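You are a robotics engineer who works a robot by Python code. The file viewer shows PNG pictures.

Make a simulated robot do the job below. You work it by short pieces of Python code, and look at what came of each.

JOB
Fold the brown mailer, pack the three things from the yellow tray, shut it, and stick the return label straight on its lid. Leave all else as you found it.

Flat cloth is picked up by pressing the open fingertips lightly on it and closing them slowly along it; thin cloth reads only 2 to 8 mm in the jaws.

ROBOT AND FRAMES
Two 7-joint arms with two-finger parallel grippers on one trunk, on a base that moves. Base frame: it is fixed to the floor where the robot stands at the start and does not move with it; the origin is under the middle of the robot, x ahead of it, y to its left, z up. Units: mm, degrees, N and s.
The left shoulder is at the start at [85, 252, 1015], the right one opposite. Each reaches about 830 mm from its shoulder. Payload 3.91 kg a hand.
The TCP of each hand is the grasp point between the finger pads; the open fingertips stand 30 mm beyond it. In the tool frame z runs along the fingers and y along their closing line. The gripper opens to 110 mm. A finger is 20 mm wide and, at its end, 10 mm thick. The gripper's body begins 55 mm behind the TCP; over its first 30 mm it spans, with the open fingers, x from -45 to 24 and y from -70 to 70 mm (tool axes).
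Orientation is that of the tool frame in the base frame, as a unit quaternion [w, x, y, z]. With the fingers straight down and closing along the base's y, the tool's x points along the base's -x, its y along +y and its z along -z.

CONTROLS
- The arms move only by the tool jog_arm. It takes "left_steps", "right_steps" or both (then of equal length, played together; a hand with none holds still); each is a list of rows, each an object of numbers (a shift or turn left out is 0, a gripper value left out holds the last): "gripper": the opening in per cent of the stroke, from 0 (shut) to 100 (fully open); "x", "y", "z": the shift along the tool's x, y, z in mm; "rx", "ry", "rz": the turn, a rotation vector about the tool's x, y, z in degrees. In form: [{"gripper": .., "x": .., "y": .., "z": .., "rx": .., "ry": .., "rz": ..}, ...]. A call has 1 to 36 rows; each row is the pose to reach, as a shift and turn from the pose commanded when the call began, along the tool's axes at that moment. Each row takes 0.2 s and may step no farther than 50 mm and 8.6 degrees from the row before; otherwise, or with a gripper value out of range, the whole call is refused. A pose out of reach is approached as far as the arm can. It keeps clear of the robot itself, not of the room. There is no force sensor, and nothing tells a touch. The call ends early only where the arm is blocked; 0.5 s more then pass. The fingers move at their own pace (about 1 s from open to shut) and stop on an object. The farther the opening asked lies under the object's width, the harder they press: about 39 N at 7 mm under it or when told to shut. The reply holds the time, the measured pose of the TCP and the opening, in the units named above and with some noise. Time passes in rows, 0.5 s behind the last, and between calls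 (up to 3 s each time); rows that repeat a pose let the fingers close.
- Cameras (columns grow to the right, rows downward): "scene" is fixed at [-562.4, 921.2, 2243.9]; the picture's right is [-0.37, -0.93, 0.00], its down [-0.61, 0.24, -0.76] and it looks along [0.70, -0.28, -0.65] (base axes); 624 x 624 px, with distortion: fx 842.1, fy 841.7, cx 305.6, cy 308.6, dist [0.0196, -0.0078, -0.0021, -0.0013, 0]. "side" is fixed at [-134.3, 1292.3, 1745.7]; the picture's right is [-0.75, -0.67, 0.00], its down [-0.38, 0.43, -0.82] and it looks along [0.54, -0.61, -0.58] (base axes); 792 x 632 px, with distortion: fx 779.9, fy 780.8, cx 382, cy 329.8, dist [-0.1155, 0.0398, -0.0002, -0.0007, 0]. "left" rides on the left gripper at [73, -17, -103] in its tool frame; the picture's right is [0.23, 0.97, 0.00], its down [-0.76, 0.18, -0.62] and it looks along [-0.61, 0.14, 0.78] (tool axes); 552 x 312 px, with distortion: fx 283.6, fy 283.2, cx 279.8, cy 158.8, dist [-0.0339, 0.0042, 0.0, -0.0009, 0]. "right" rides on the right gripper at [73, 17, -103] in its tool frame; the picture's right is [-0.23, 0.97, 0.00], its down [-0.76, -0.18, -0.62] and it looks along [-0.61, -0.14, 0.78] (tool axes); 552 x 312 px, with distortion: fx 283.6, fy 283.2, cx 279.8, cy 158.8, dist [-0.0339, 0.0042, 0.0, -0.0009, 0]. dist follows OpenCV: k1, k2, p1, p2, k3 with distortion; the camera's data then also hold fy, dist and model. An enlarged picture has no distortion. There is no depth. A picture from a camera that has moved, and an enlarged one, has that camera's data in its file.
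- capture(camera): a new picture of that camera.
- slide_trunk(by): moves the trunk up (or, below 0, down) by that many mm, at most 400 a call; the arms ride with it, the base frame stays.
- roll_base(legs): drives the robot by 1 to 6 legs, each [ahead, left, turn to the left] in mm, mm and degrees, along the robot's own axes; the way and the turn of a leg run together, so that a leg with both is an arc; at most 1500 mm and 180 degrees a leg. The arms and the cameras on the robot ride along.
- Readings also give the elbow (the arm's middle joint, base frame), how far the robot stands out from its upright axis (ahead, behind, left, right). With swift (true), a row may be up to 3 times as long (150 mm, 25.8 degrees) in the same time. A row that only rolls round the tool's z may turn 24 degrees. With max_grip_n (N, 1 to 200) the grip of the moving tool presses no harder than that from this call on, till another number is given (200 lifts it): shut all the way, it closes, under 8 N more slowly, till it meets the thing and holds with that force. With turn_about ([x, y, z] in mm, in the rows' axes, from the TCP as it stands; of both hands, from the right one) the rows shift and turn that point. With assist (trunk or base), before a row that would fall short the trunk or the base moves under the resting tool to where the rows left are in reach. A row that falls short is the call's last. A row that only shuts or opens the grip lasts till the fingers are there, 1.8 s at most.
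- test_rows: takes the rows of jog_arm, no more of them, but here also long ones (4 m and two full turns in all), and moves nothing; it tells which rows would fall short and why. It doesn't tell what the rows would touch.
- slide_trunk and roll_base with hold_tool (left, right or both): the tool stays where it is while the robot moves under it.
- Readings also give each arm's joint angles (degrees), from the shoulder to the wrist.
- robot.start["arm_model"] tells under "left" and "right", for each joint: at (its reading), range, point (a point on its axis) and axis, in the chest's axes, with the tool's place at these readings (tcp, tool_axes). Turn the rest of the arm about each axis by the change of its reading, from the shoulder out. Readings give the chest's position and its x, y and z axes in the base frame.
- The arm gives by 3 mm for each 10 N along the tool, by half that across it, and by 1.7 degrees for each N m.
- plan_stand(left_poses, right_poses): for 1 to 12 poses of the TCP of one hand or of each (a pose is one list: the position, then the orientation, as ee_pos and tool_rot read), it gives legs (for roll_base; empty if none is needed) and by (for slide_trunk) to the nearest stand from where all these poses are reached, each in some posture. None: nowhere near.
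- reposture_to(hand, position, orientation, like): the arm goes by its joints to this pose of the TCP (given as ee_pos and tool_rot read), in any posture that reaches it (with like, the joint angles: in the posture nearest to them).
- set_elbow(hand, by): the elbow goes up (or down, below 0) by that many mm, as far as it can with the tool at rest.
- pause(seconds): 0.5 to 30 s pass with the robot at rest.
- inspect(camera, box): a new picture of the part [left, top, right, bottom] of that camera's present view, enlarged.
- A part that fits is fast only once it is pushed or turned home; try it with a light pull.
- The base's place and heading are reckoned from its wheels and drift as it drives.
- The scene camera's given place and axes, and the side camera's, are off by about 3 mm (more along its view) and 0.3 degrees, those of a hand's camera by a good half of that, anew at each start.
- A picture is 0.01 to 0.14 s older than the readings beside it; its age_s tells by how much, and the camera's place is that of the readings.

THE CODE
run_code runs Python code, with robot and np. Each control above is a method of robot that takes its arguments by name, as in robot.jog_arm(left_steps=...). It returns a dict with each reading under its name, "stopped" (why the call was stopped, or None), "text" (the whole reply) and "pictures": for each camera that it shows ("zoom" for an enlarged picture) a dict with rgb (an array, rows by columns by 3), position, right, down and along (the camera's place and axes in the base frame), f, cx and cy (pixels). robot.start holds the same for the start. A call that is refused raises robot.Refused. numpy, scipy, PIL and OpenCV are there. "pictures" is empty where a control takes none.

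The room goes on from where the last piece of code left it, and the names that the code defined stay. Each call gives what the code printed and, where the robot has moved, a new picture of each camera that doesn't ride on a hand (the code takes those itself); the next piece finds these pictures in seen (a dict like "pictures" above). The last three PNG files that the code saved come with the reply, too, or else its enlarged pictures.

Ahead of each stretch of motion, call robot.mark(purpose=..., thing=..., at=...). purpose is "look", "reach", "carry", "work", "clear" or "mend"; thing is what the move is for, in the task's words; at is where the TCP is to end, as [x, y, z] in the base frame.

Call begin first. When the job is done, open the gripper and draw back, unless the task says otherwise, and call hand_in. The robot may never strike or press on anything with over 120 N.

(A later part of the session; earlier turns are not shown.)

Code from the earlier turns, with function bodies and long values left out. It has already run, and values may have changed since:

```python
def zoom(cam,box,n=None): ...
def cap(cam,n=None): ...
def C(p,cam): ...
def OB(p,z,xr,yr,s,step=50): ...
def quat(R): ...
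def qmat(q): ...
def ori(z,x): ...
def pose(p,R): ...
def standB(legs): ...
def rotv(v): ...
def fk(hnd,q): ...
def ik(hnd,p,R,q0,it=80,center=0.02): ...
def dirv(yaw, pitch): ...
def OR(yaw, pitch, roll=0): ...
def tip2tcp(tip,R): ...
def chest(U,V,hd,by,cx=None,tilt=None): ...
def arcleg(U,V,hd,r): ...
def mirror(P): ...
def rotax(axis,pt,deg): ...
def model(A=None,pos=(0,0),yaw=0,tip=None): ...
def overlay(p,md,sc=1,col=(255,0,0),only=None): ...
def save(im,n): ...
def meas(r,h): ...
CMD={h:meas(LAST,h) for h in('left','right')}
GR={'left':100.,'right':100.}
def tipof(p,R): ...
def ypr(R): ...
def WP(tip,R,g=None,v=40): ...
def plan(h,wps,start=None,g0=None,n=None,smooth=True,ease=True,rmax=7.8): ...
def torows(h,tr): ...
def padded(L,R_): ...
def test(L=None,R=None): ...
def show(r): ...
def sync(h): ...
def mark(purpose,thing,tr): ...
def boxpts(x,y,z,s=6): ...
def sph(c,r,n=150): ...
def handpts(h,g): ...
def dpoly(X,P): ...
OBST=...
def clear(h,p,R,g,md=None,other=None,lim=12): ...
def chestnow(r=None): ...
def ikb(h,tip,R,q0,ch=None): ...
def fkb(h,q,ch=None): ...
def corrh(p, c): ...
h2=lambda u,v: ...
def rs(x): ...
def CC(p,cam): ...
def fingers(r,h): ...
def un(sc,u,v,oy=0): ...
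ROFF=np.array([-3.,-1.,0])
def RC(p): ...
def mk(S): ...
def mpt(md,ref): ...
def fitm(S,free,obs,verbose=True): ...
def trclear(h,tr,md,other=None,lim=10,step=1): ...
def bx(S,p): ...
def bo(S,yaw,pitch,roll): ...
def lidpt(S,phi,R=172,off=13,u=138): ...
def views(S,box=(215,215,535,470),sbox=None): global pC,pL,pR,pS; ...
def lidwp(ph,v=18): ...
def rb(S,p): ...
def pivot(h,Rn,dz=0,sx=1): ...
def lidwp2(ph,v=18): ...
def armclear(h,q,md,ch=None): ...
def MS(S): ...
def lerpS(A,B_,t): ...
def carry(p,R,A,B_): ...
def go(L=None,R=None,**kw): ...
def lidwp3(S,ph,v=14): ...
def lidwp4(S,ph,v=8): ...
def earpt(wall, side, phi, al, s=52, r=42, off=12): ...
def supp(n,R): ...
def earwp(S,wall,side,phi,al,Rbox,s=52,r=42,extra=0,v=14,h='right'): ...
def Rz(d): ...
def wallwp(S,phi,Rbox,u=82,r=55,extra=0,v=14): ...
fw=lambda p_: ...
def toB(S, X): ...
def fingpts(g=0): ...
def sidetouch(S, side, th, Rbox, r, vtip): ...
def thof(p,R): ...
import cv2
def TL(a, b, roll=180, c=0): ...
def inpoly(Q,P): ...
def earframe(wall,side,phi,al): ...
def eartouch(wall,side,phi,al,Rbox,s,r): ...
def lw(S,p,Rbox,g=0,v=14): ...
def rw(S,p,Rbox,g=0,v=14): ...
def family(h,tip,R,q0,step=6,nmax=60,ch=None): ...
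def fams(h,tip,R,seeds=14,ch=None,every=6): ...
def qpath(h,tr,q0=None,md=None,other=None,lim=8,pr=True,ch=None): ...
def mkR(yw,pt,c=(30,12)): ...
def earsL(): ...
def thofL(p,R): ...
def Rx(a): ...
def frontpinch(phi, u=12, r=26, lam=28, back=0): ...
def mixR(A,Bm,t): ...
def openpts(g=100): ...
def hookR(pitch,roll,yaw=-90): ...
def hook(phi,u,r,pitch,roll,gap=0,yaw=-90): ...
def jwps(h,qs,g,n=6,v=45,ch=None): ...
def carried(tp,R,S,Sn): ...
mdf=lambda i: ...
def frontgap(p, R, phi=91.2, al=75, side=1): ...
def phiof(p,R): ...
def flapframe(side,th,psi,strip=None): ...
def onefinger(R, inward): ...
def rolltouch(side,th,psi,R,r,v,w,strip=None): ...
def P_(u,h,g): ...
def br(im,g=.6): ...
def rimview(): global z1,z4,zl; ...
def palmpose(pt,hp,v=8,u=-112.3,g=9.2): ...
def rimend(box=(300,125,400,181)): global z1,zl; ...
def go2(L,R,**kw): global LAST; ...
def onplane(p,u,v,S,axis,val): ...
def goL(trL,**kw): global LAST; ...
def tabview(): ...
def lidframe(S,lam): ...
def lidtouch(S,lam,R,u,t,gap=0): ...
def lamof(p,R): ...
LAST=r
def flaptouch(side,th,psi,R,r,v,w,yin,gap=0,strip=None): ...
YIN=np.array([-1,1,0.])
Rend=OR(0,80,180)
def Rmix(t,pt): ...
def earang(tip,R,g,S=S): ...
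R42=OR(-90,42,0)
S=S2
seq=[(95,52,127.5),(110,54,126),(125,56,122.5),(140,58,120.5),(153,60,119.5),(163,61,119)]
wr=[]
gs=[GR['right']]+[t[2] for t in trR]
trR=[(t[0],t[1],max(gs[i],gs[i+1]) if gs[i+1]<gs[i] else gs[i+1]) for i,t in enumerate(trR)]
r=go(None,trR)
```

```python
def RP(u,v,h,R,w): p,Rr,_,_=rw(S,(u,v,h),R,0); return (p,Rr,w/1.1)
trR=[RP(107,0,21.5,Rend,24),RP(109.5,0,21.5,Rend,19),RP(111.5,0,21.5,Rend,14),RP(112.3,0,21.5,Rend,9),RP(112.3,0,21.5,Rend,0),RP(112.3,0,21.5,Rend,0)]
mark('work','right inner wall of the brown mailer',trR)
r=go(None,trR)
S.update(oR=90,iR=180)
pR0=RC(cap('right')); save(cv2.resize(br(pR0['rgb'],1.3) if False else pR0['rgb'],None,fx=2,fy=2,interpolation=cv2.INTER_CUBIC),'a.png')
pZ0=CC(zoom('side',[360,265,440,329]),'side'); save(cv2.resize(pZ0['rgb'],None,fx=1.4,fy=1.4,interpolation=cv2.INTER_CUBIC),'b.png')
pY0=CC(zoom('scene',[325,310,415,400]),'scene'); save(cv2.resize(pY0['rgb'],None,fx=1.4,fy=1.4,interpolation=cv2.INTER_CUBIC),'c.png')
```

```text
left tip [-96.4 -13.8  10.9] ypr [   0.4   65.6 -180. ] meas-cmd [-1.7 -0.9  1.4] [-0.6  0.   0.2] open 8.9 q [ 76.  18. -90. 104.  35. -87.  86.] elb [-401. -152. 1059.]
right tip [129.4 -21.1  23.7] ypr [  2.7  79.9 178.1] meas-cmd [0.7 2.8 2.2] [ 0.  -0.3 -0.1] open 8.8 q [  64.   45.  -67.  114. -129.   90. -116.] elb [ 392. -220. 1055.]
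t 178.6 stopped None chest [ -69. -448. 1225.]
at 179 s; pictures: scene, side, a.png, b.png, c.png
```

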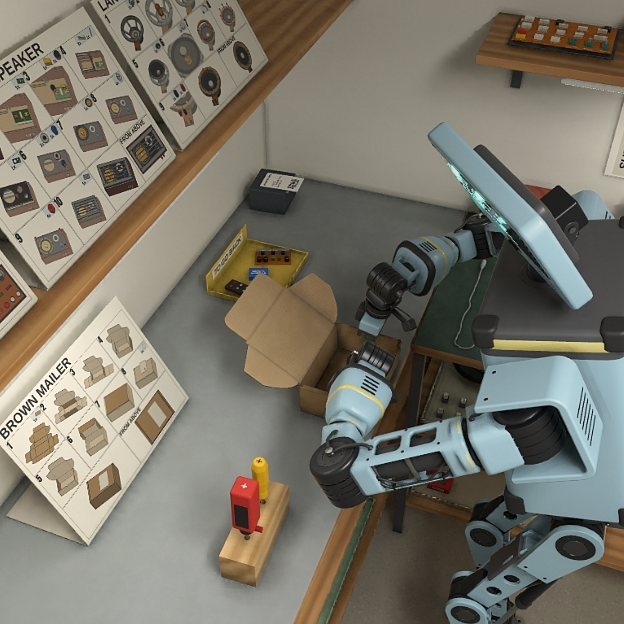

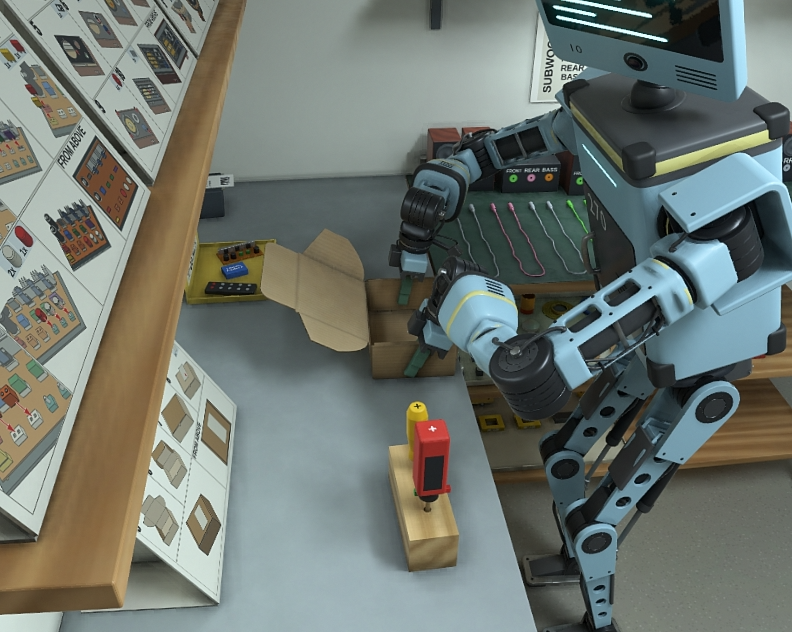

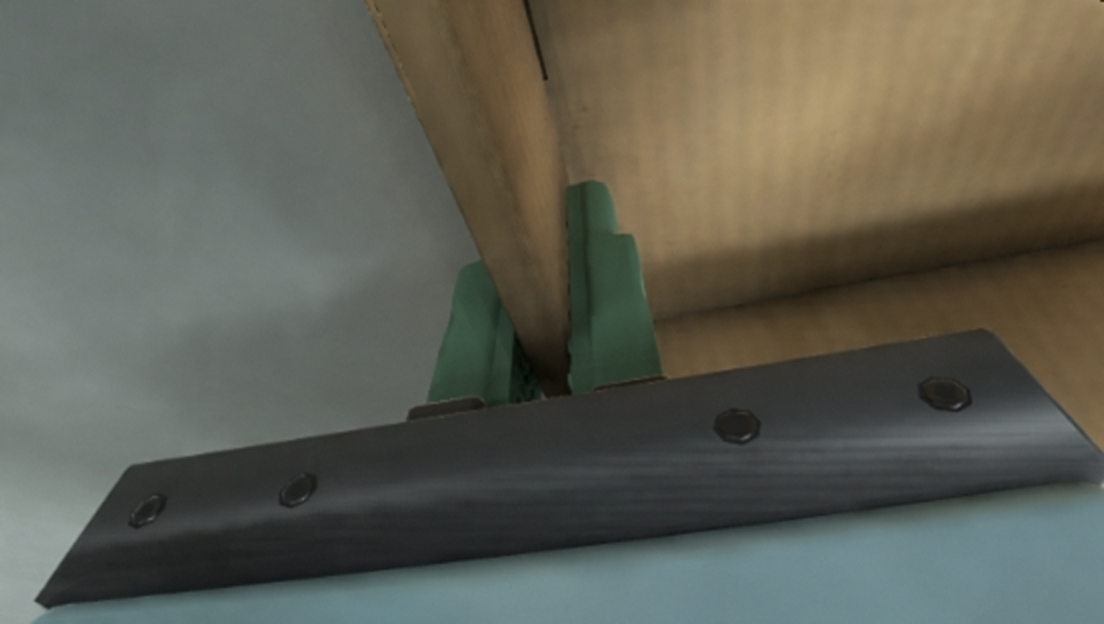

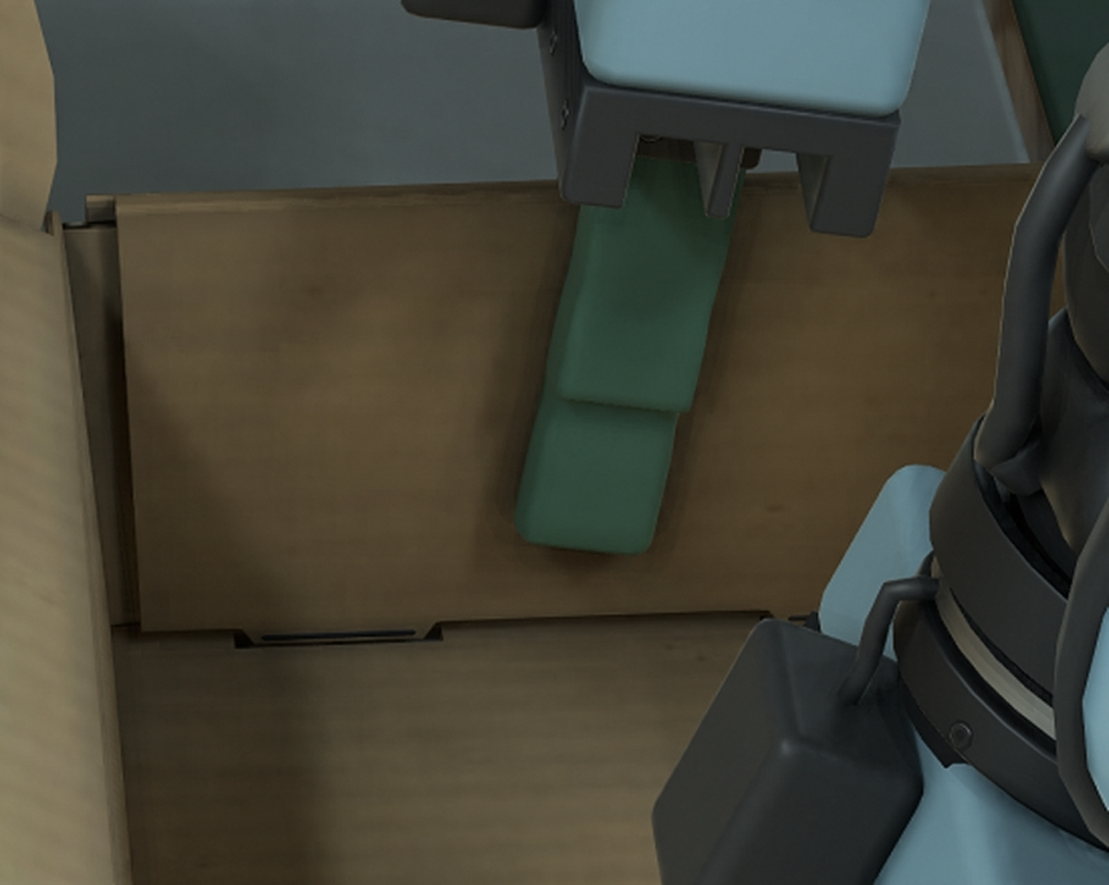

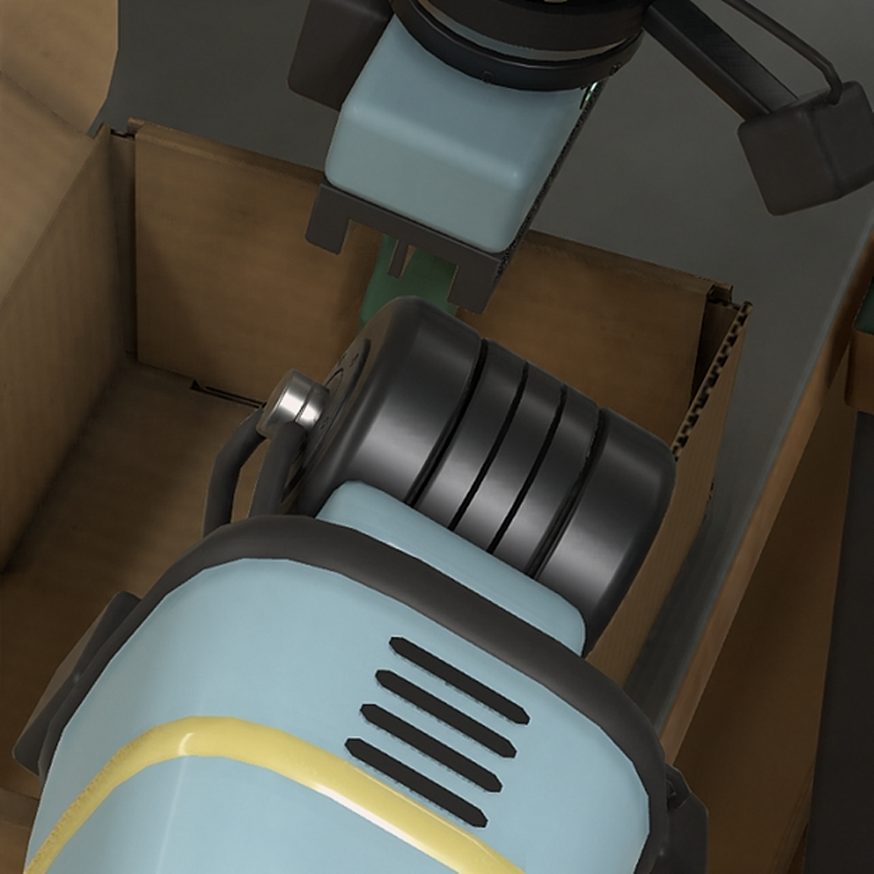

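```python
def palmR(pt,hp,v=8,u=112.8):
    Rq=OR(0,pt,180); h=hp-85*np.sin(np.radians(pt))+24*np.cos(np.radians(pt)); return RP(u,v,h,Rq,0)
trR=[RP(112.8,0,22,Rend,0),RP(112.8,2,20,OR(0,76,180),0),RP(112.8,5,17,OR(0,70,180),0),palmR(65,81),palmR(65,76),palmR(65,71),palmR(65,66),palmR(65,62),palmR(65,62)]
qpath('right',trR,md=mk(S),other=(*CMD['left'],GR['left']))
r=test(None,trR)
def goR(trR,**kw):
    global LAST
    r=robot.jog_arm(right_steps=torows('right',trR),**kw); LAST=r
    if r['stopped']: print('STOPPED',r['text']); CMD['right']=meas(r,'right')
    else: CMD['right']=trR[-1][:2]; GR['right']=trR[-1][2]; show(r)
    CMD['left']=meas(r,'left'); print([l for l in r['text'].split('\n') if l.split(':')[0] not in r]); return r
if 'every row' in r['text']:
    mark('work','right tabs of the brown mailer',trR)
    r=goR(trR,max_grip_n=5)
    pR1=RC(cap('right')); save(cv2.resize(pR1['rgb'],None,fx=2,fy=2,interpolation=cv2.INTER_CUBIC),'a.png')
    pZ1=CC(zoom('side',[360,265,440,329]),'side'); save(cv2.resize(pZ1['rgb'],None,fx=1.4,fy=1.4,interpolation=cv2.INTER_CUBIC),'b.png')
    pY1=CC(zoom('scene',[325,310,415,400]),'scene'); save(cv2.resize(pY1['rgb'],None,fx=1.4,fy=1.4,interpolation=cv2.INTER_CUBIC),'c.png')
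```

```text
0 [129. -24.  22.] [  64.   45.  -67.  114. -129.   89. -116.]  [ 393. -221. 1055.] {'fing-ebR': 2, 'fing-efR': 2, 'fing-oR': 0, 'fing-iR': 1} {}
1 [129. -22.  20.] [  63.   46.  -68.  116. -134.   87. -114.]  [ 397. -227. 1053.] {'fing-ebR': 2, 'fing-efR': 2, 'fing-oR': 0, 'fing-iR': 1} {}
2 [129. -19.  17.] [  61.   47.  -69.  119. -141.   84. -111.]  [ 402. -236. 1050.] {'fing-ebR': 2, 'fing-efR': 2, 'fing-oR': 0, 'fing-iR': 1} {}
3 [129. -16.  14.] [  59.   48.  -70.  121. -148.   82. -109.]  [ 405. -244. 1046.] {'fing-base': 7, 'fing-ebR': 2, 'fing-efR': 2, 'fing-oR': 0, 'fing-iR': 1, 'body-efR': 5, 'body-oR': 3, 'body-iR': 3} {}
4 [129. -16.   9.] [  59.   48.  -70.  120. -149.   82. -109.]  [ 405. -245. 1044.] {'fing-bench': 5, 'fing-base': 2, 'fing-ebR': 2, 'fing-efR': 2, 'fing-oR': 0, 'fing-iR': 1, 'body-efR': 1, 'body-oR': 2, 'body-iR': 2} {}
5 [129. -16.   4.] [  58.   47.  -70.  120. -149.   81. -109.]  [ 404. -245. 1043.] {'fing-bench': 0, 'fing-base': 0, 'fing-ebR': 2, 'fing-efR': 2, 'fing-oR': 0, 'fing-iR': 1, 'body-efR': 1, 'body-oR': 2, 'body-iR': 2} {}
6 [129. -16.  -1.] [  58.   47.  -71.  119. -150.   80. -109.]  [ 403. -246. 1041.] {'fing-bench': -5, 'fing-base': 0, 'fing-ebR': 2, 'fing-efR': 2, 'fing-oR': 0, 'fing-iR': 1, 'body-efR': 1, 'body-oR': 2, 'body-iR': 2} {}
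7 [129. -16.  -5.] [  58.   47.  -71.  119. -150.   80. -109.]  [ 403. -247. 1040.] {'fing-bench': -9, 'fing-base': 0, 'fing-ebR': 2, 'fing-efR': 2, 'fing-oR': 0, 'fing-iR': 1, 'body-efR': 1, 'body-oR': 2, 'body-iR': 2} {}
8 [129. -16.  -5.] [  58.   47.  -71.  119. -150.   80. -109.]  [ 403. -247. 1040.] {'fing-bench': -9, 'fing-base': 0, 'fing-ebR': 2, 'fing-efR': 2, 'fing-oR': 0, 'fing-iR': 1, 'body-efR': 1, 'body-oR': 2, 'body-iR': 2} {}
every row is in reach
left tip [-96.3 -13.9  10.9] ypr [  0.5  65.5 179.9] meas-cmd [-1.6 -1.1  1.4] [-0.5 -0.   0.2] open 8.9 q [ 76.  18. -90. 104.  35. -86.  86.] elb [-401. -152. 1059.]
right tip [128.1 -13.7   9.9] ypr [  0.9  65.9 179.9] meas-cmd [-1.   2.7 15. ] [-0.9 -0.  -0.1] open 9.6 q [  58.   47.  -69.  120. -148.   82. -110.] elb [ 404. -244. 1042.]
t 180.8 stopped None chest [ -69. -449. 1224.]
[]
at 181 s; pictures: scene, side, a.png, b.png, c.png
```

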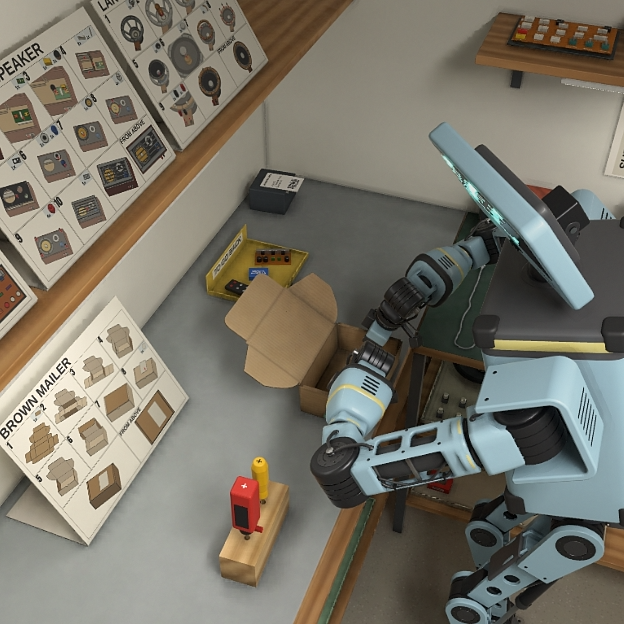

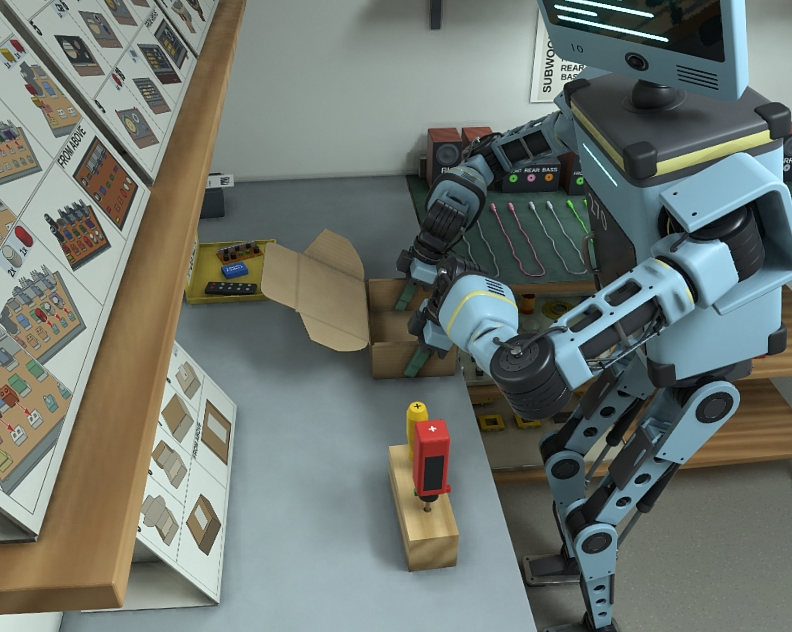

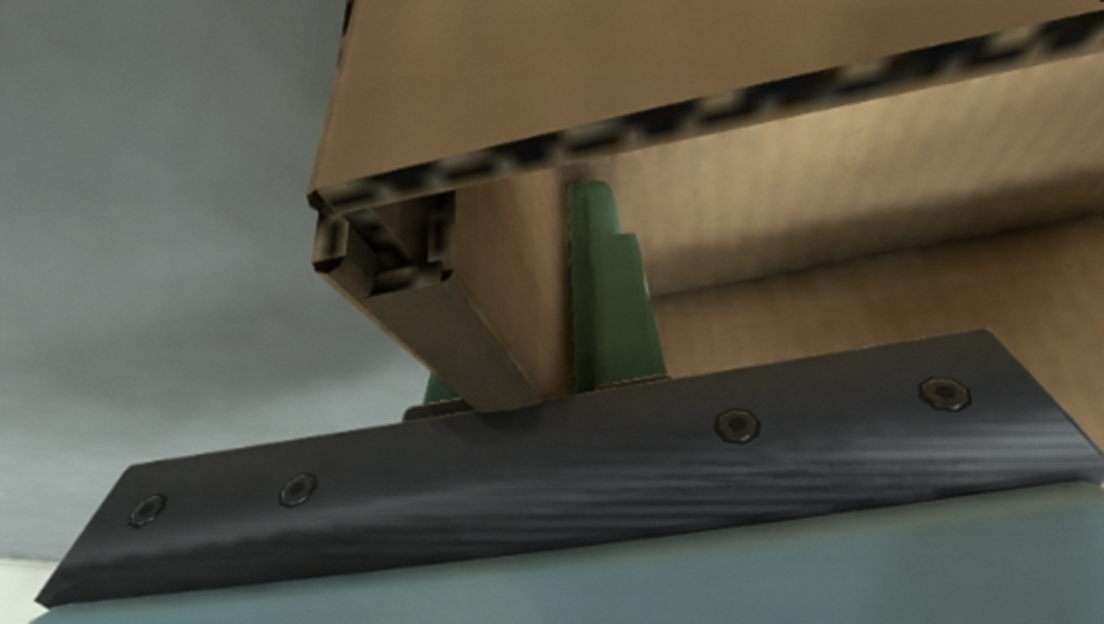

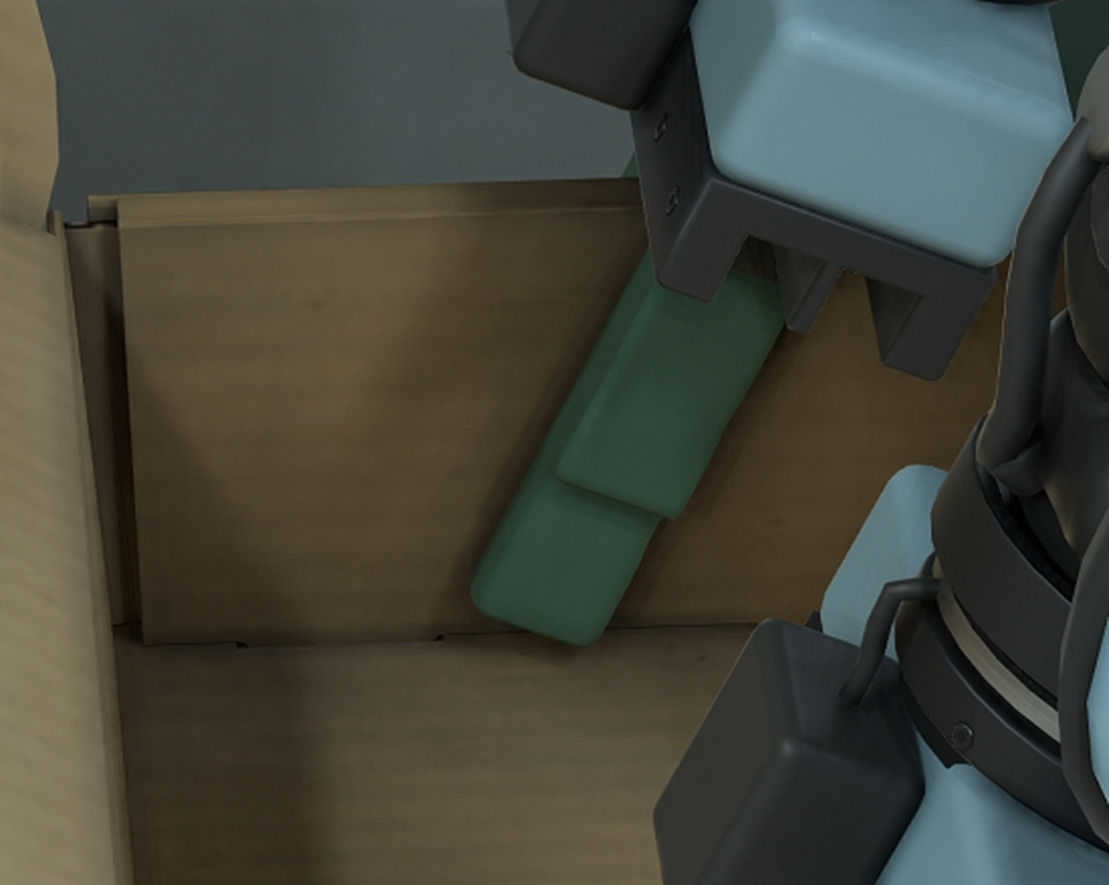

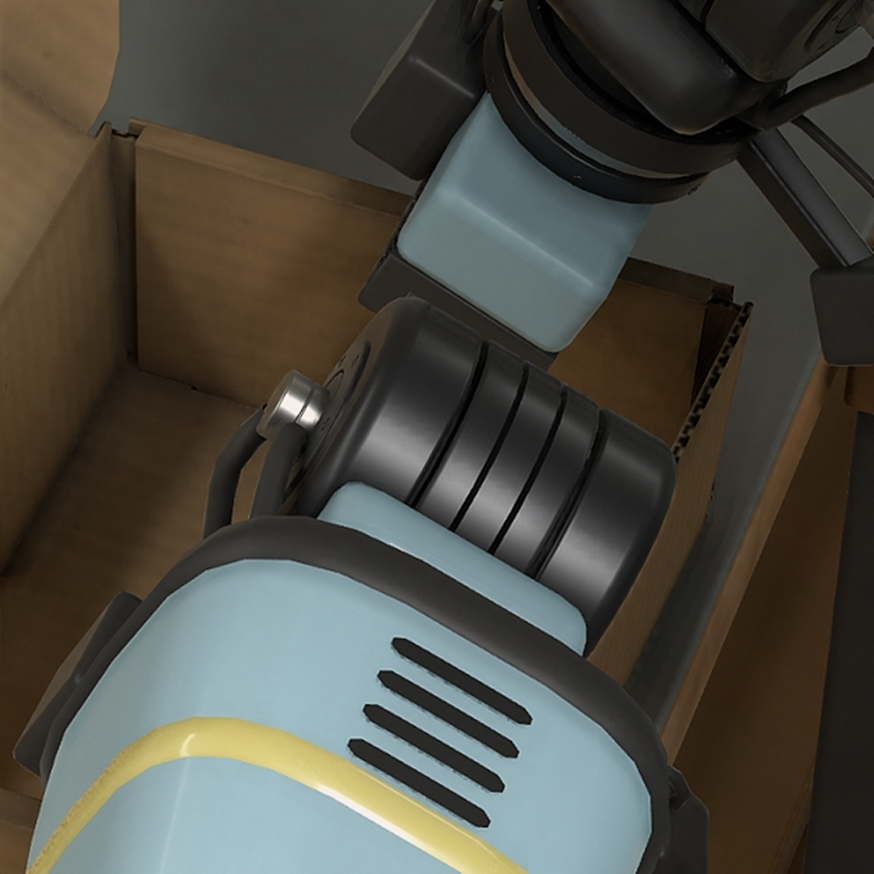

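```python
trR=[palmR(65,69),palmR(65,76),palmR(65,78)]
p,R,_=palmR(65,79); trR+= [(p,R,22),(palmR(66,83)[0],palmR(66,83)[1],26)]
mark('clear','right side wall of the brown mailer',trR)
r=goR(trR)
pR2=RC(cap('right')); pL2=cap('left')
save(np.vstack([cv2.resize(pR2['rgb'],None,fx=2,fy=2,interpolation=cv2.INTER_CUBIC),cv2.resize(pL2['rgb'][:,::-1],None,fx=2,fy=2,interpolation=cv2.INTER_CUBIC)]),'a.png')
pZ2=CC(zoom('side',[360,265,440,329]),'side'); save(cv2.resize(pZ2['rgb'],None,fx=1.4,fy=1.4,interpolation=cv2.INTER_CUBIC),'b.png')
```

```text
left tip [-95.2 -13.8  11.7] ypr [  0.9  65.4 179.6] meas-cmd [1.1 0.1 0.8] [ 0.1 -0.1 -0.1] open 8.9 q [ 76.  18. -90. 104.  35. -86.  86.] elb [-400. -154. 1052.]
right tip [129.1 -15.1  15. ] ypr [  0.7  66.  180. ] meas-cmd [-0.   0.9 -0.1] [ 0. -0.  0.] open 29.2 q [  59.   47.  -69.  121. -147.   83. -110.] elb [ 403. -245. 1045.]
t 182.4 stopped None chest [ -69. -447. 1226.]
[]
at 182 s; pictures: scene, side, a.png, b.png
```

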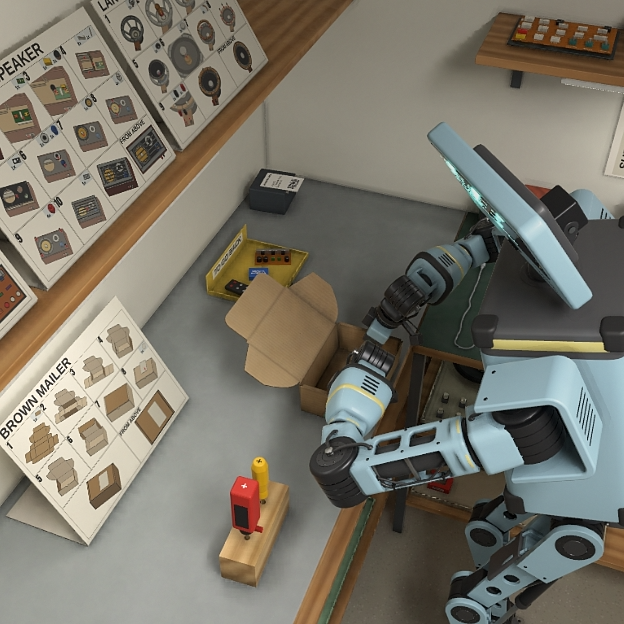

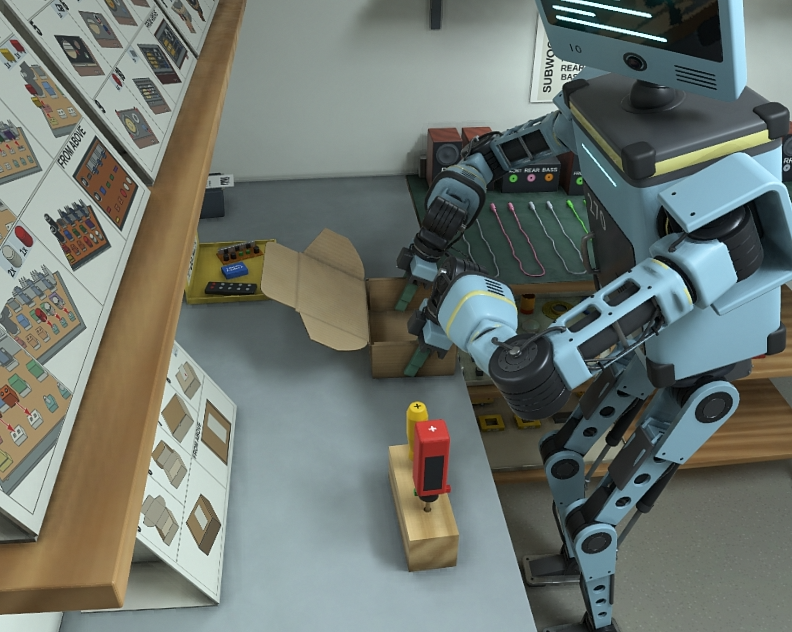

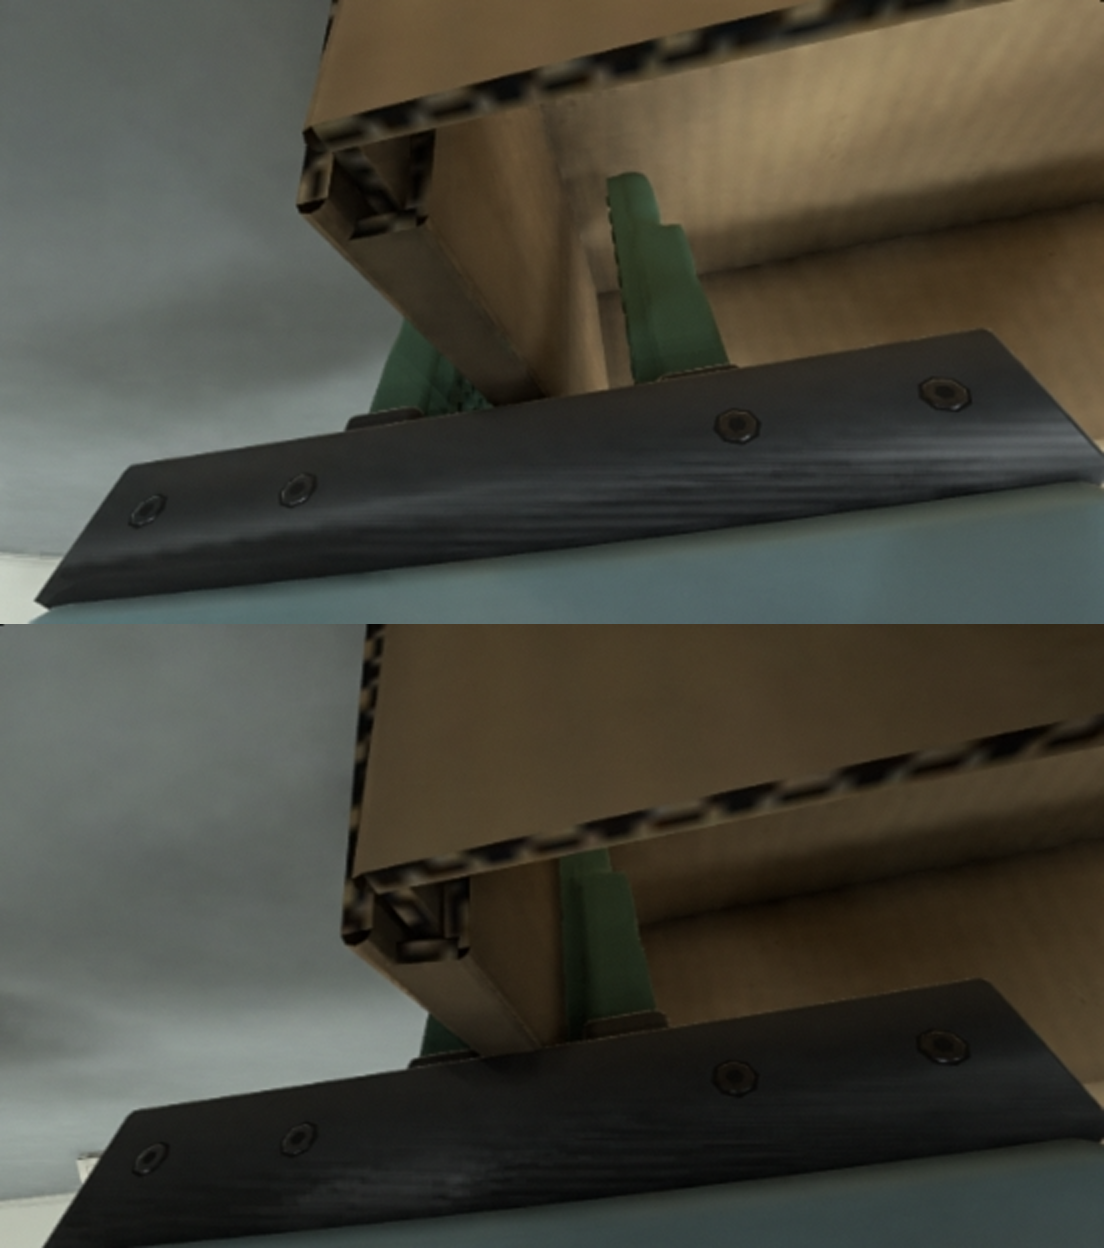

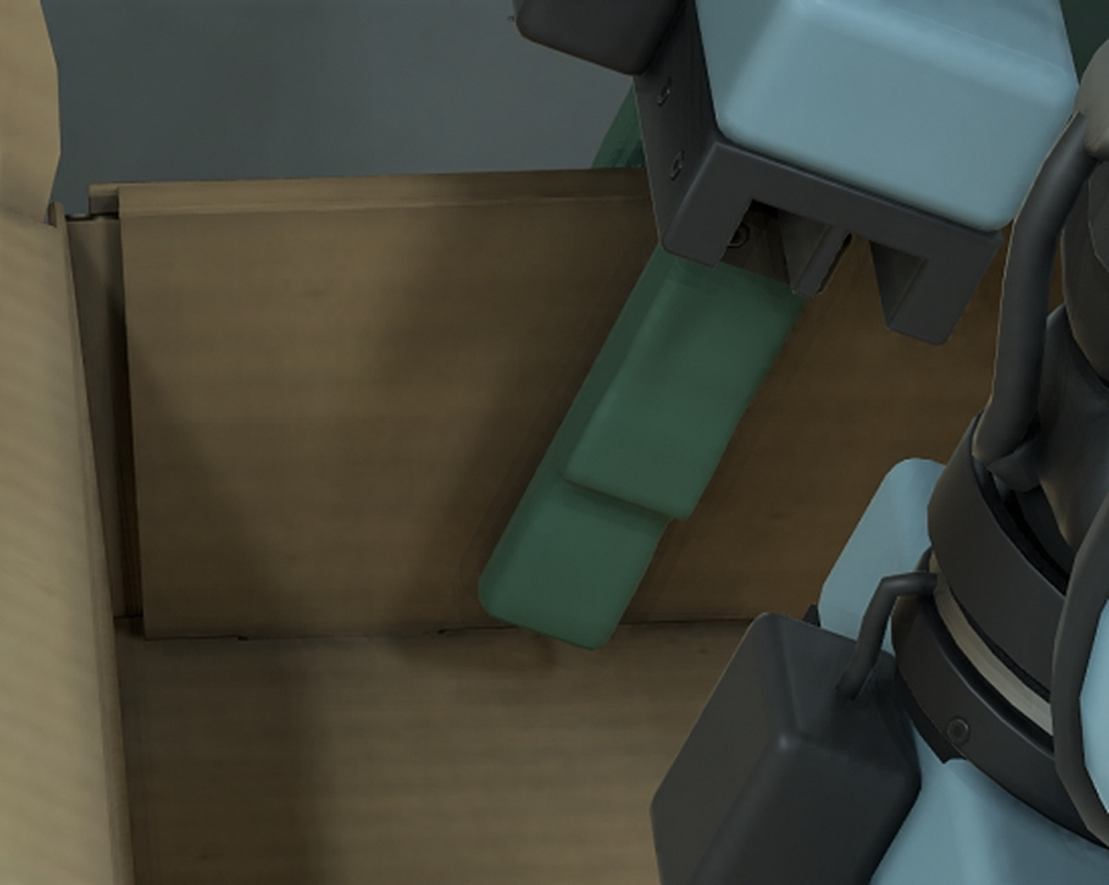

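```python
zR=zoom('right',[135,45,255,135]); zL=zoom('left',[295,100,415,190])
def up(p,g=1.6,w=900):
    im=br(p['rgb'],g); return cv2.resize(im,(w,int(w*im.shape[0]/im.shape[1])),interpolation=cv2.INTER_CUBIC)
print(zR['rgb'].shape,zL['rgb'].shape)
save(up(zR,1.5),'a.png'); save(up(zL,2.0)[:,::-1].copy(),'b.png')
```

```text
(315, 552, 3) (315, 552, 3)
at 182 s; pictures: a.png, b.png
```

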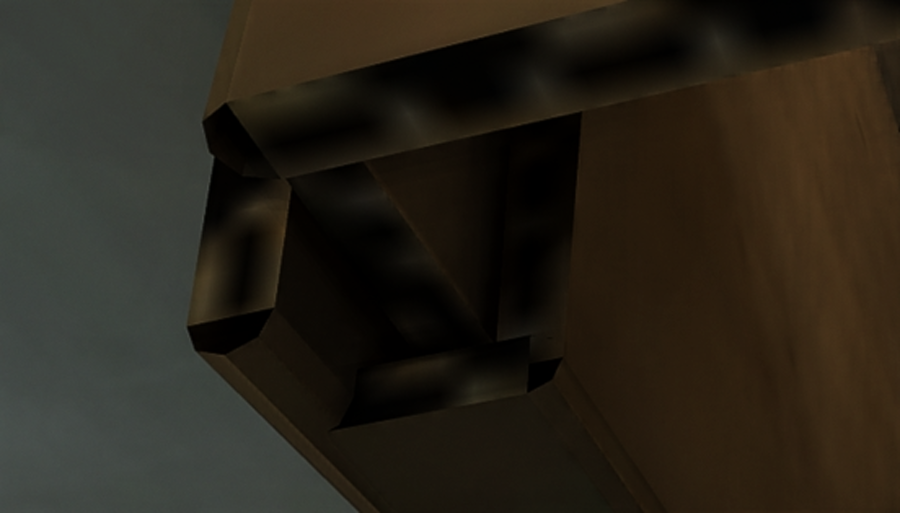

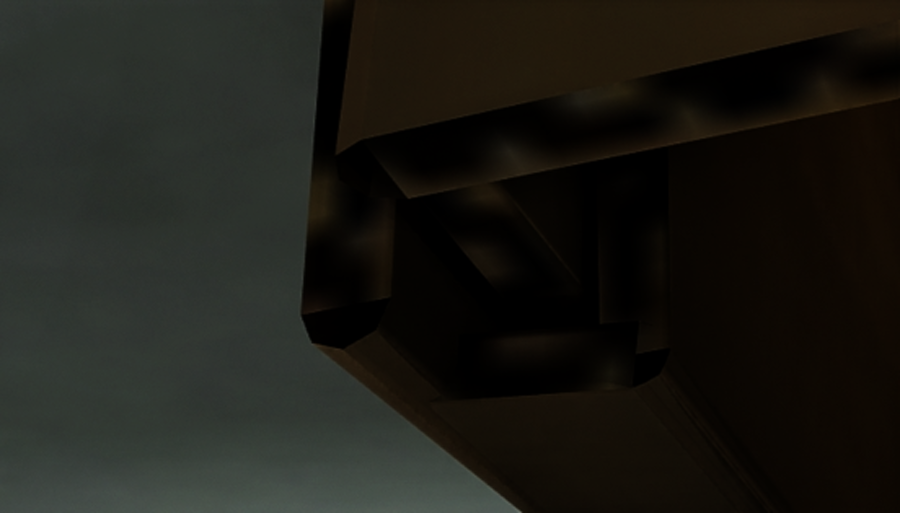

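```python
sc=900/552
def strip(p,pts,flip=False):
    o=[]
    for u,v in pts:
        if flip: u=899-u
        o.append(onplane(p,*un(sc,u,v),S,1,-74))
    d=o[1]-o[0]; print(np.round(o,1),'len',round(np.hypot(d[0],d[2]),1),'tilt',round(np.degrees(np.arctan2(d[2],abs(d[0]))),1))
strip(RC(zR),[(333,430),(528,392)])
strip(CC(zL,'left'),[(438,401),(633,387)],True)
save(up(zL,.6)[:,::-1].copy(),'b.png'); save(up(zR,.7),'a.png')
```

```text
[[119.8 -74.   77.8]
 [113.2 -74.   78. ]] len 6.6 tilt 1.2
[[-117.5  -74.    78.7]
 [-111.2  -74.    79.5]] len 6.3 tilt 6.8
at 182 s; pictures: b.png, a.png
```

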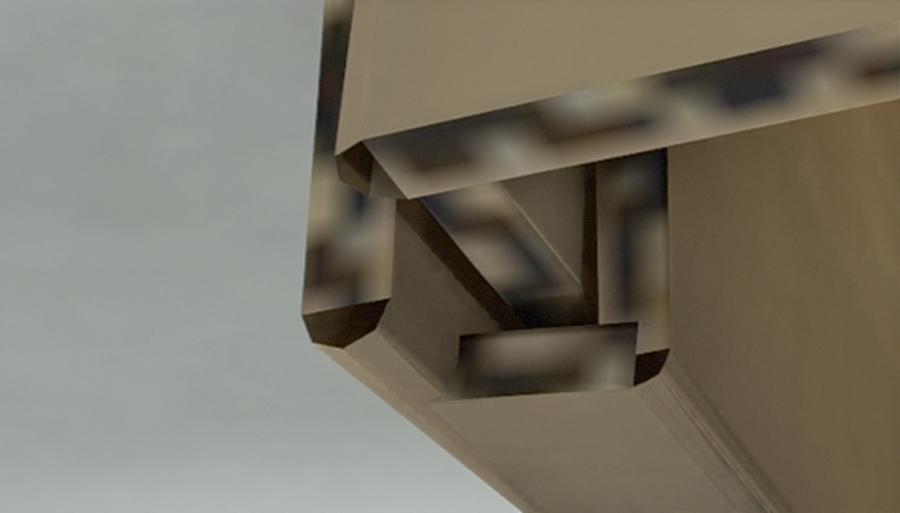

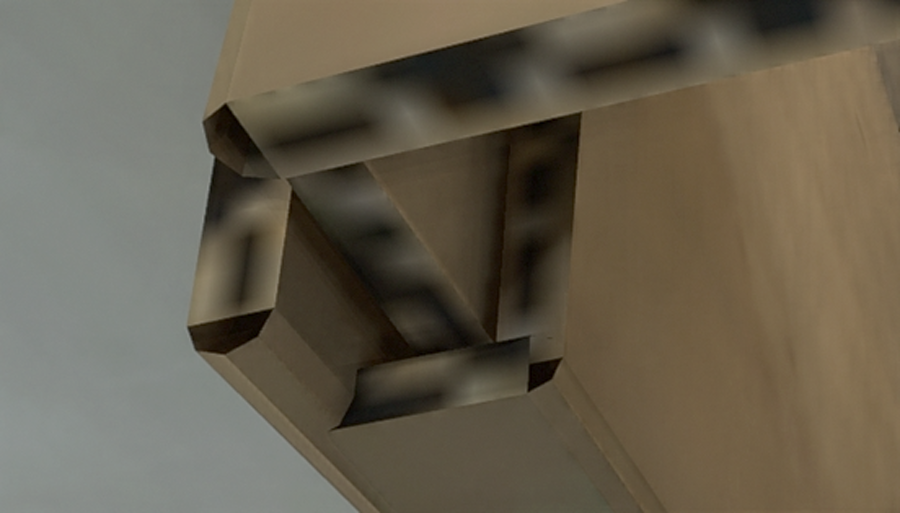

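```python
def edge(p,pts,v,flip=False):
    o=[]
    for u,vv in pts:
        if flip: u=899-u
        o.append(onplane(p,*un(sc,u,vv),S,1,v))
    d=o[0]-o[1]; print(np.round(o,1),'lean out',round(np.degrees(np.arctan2(d[0]*np.sign(o[0][0]),d[2])),1))
edge(RC(zR),[(187,325),(213,160)],-78); edge(RC(zR),[(273,308),(291,185)],-78); edge(RC(zR),[(562,358),(581,115)],-74)
edge(CC(zL,'left'),[(302,315),(325,0)],-78,True); edge(CC(zL,'left'),[(389,298),(396,200)],-78,True); edge(CC(zL,'left'),[(669,349),(667,148)],-74,True)
print(onplane(RC(zR),*un(sc,273,308),S,1,-78).round(1),onplane(RC(zR),*un(sc,562,358),S,1,-74).round(1))
print(onplane(CC(zL,'left'),*un(sc,899-389,298),S,1,-78).round(1),onplane(CC(zL,'left'),*un(sc,899-669,349),S,1,-74).round(1))
```

```text
[[122.5 -78.   76. ]
 [122.5 -78.   69.2]] lean out -0.0
[[119.6 -78.   76.1]
 [119.5 -78.   71.1]] lean out 1.0
[[112.  -74.   76.9]
 [111.5 -74.   66.5]] lean out 3.0
[[-119.9  -78.    77.2]
 [-119.9  -78.    65.5]] lean out -0.1
[[-117.2  -78.    77.2]
 [-117.1  -78.    73.9]] lean out 1.3
[[-110.   -74.    78.4]
 [-109.8  -74.    71.2]] lean out 1.8
[119.6 -78.   76.1] [112.  -74.   76.9]
[-117.2  -78.    77.2] [-110.   -74.    78.4]
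at 182 s; pictures: none, as the robot has not moved
```

```python
tS=CC(zoom('side',[175,222,290,314]),'side'); tC=CC(zoom('scene',[200,218,315,333]),'scene')
print(tS['rgb'].shape,tC['rgb'].shape)
save(cv2.resize(br(tS['rgb'],.8),None,fx=1.5,fy=1.5,interpolation=cv2.INTER_CUBIC),'a.png'); save(cv2.resize(br(tC['rgb'],.8),None,fx=2,fy=2,interpolation=cv2.INTER_CUBIC),'b.png')
print(LAST['text']); print(OBST)
```

```text
(632, 792, 3) (624, 624, 3)
time_s: 182.4
left_ee_pos: [588.7, 388.8, 859.3]
left_tool_rot: [0.197, -0.377, 0.901, 0.081]
left_opening: 8.9
left_joint angles: [76.3, 17.5, -89.9, 104.3, 35.2, -86.4, 86.2]
left_elbow: [280.6, 508.6, 1052.2]
right_ee_pos: [749.4, 232.3, 862.7]
right_tool_rot: [0.192, -0.377, 0.903, 0.08]
right_opening: 29.2
right_joint angles: [58.7, 47.4, -68.6, 120.6, -146.8, 83.0, -110.3]
right_elbow: [795.2, -114.6, 1044.9]
right joints allow a turn about the tool's z of: [310.0, -110.0]
trunk travel left (down, up): [-473.0, 41.0]
robot x, y, heading: [308.1, 53.5, 47.5]
stands out: [459.0, 280.0, 376.0, 551.0]
chest position: [315.8, 68.0, 1226.1]
chest axes: [[0.6484, 0.7062, -0.2843], [-0.7366, 0.6763, 0.0], [0.1922, 0.2094, 0.9587]]
{'bench': ((-1000, 830), (-114, 540), (780, 820.3)), 'green': ((215, 830), (-900, -114), (780, 820.3)), 'block': ((-535, -352), (-38, 42), (820.3, 870.3)), 'yellow': ((-422, -388), (-6, 28), (820.3, 1018)), 'red': ((-510, -464), (-22, 24), (820.3, 1048)), 'tray': ((198, 470), (255, 470), (820.3, 842.3))}
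at 182 s; pictures: a.png, b.png
```

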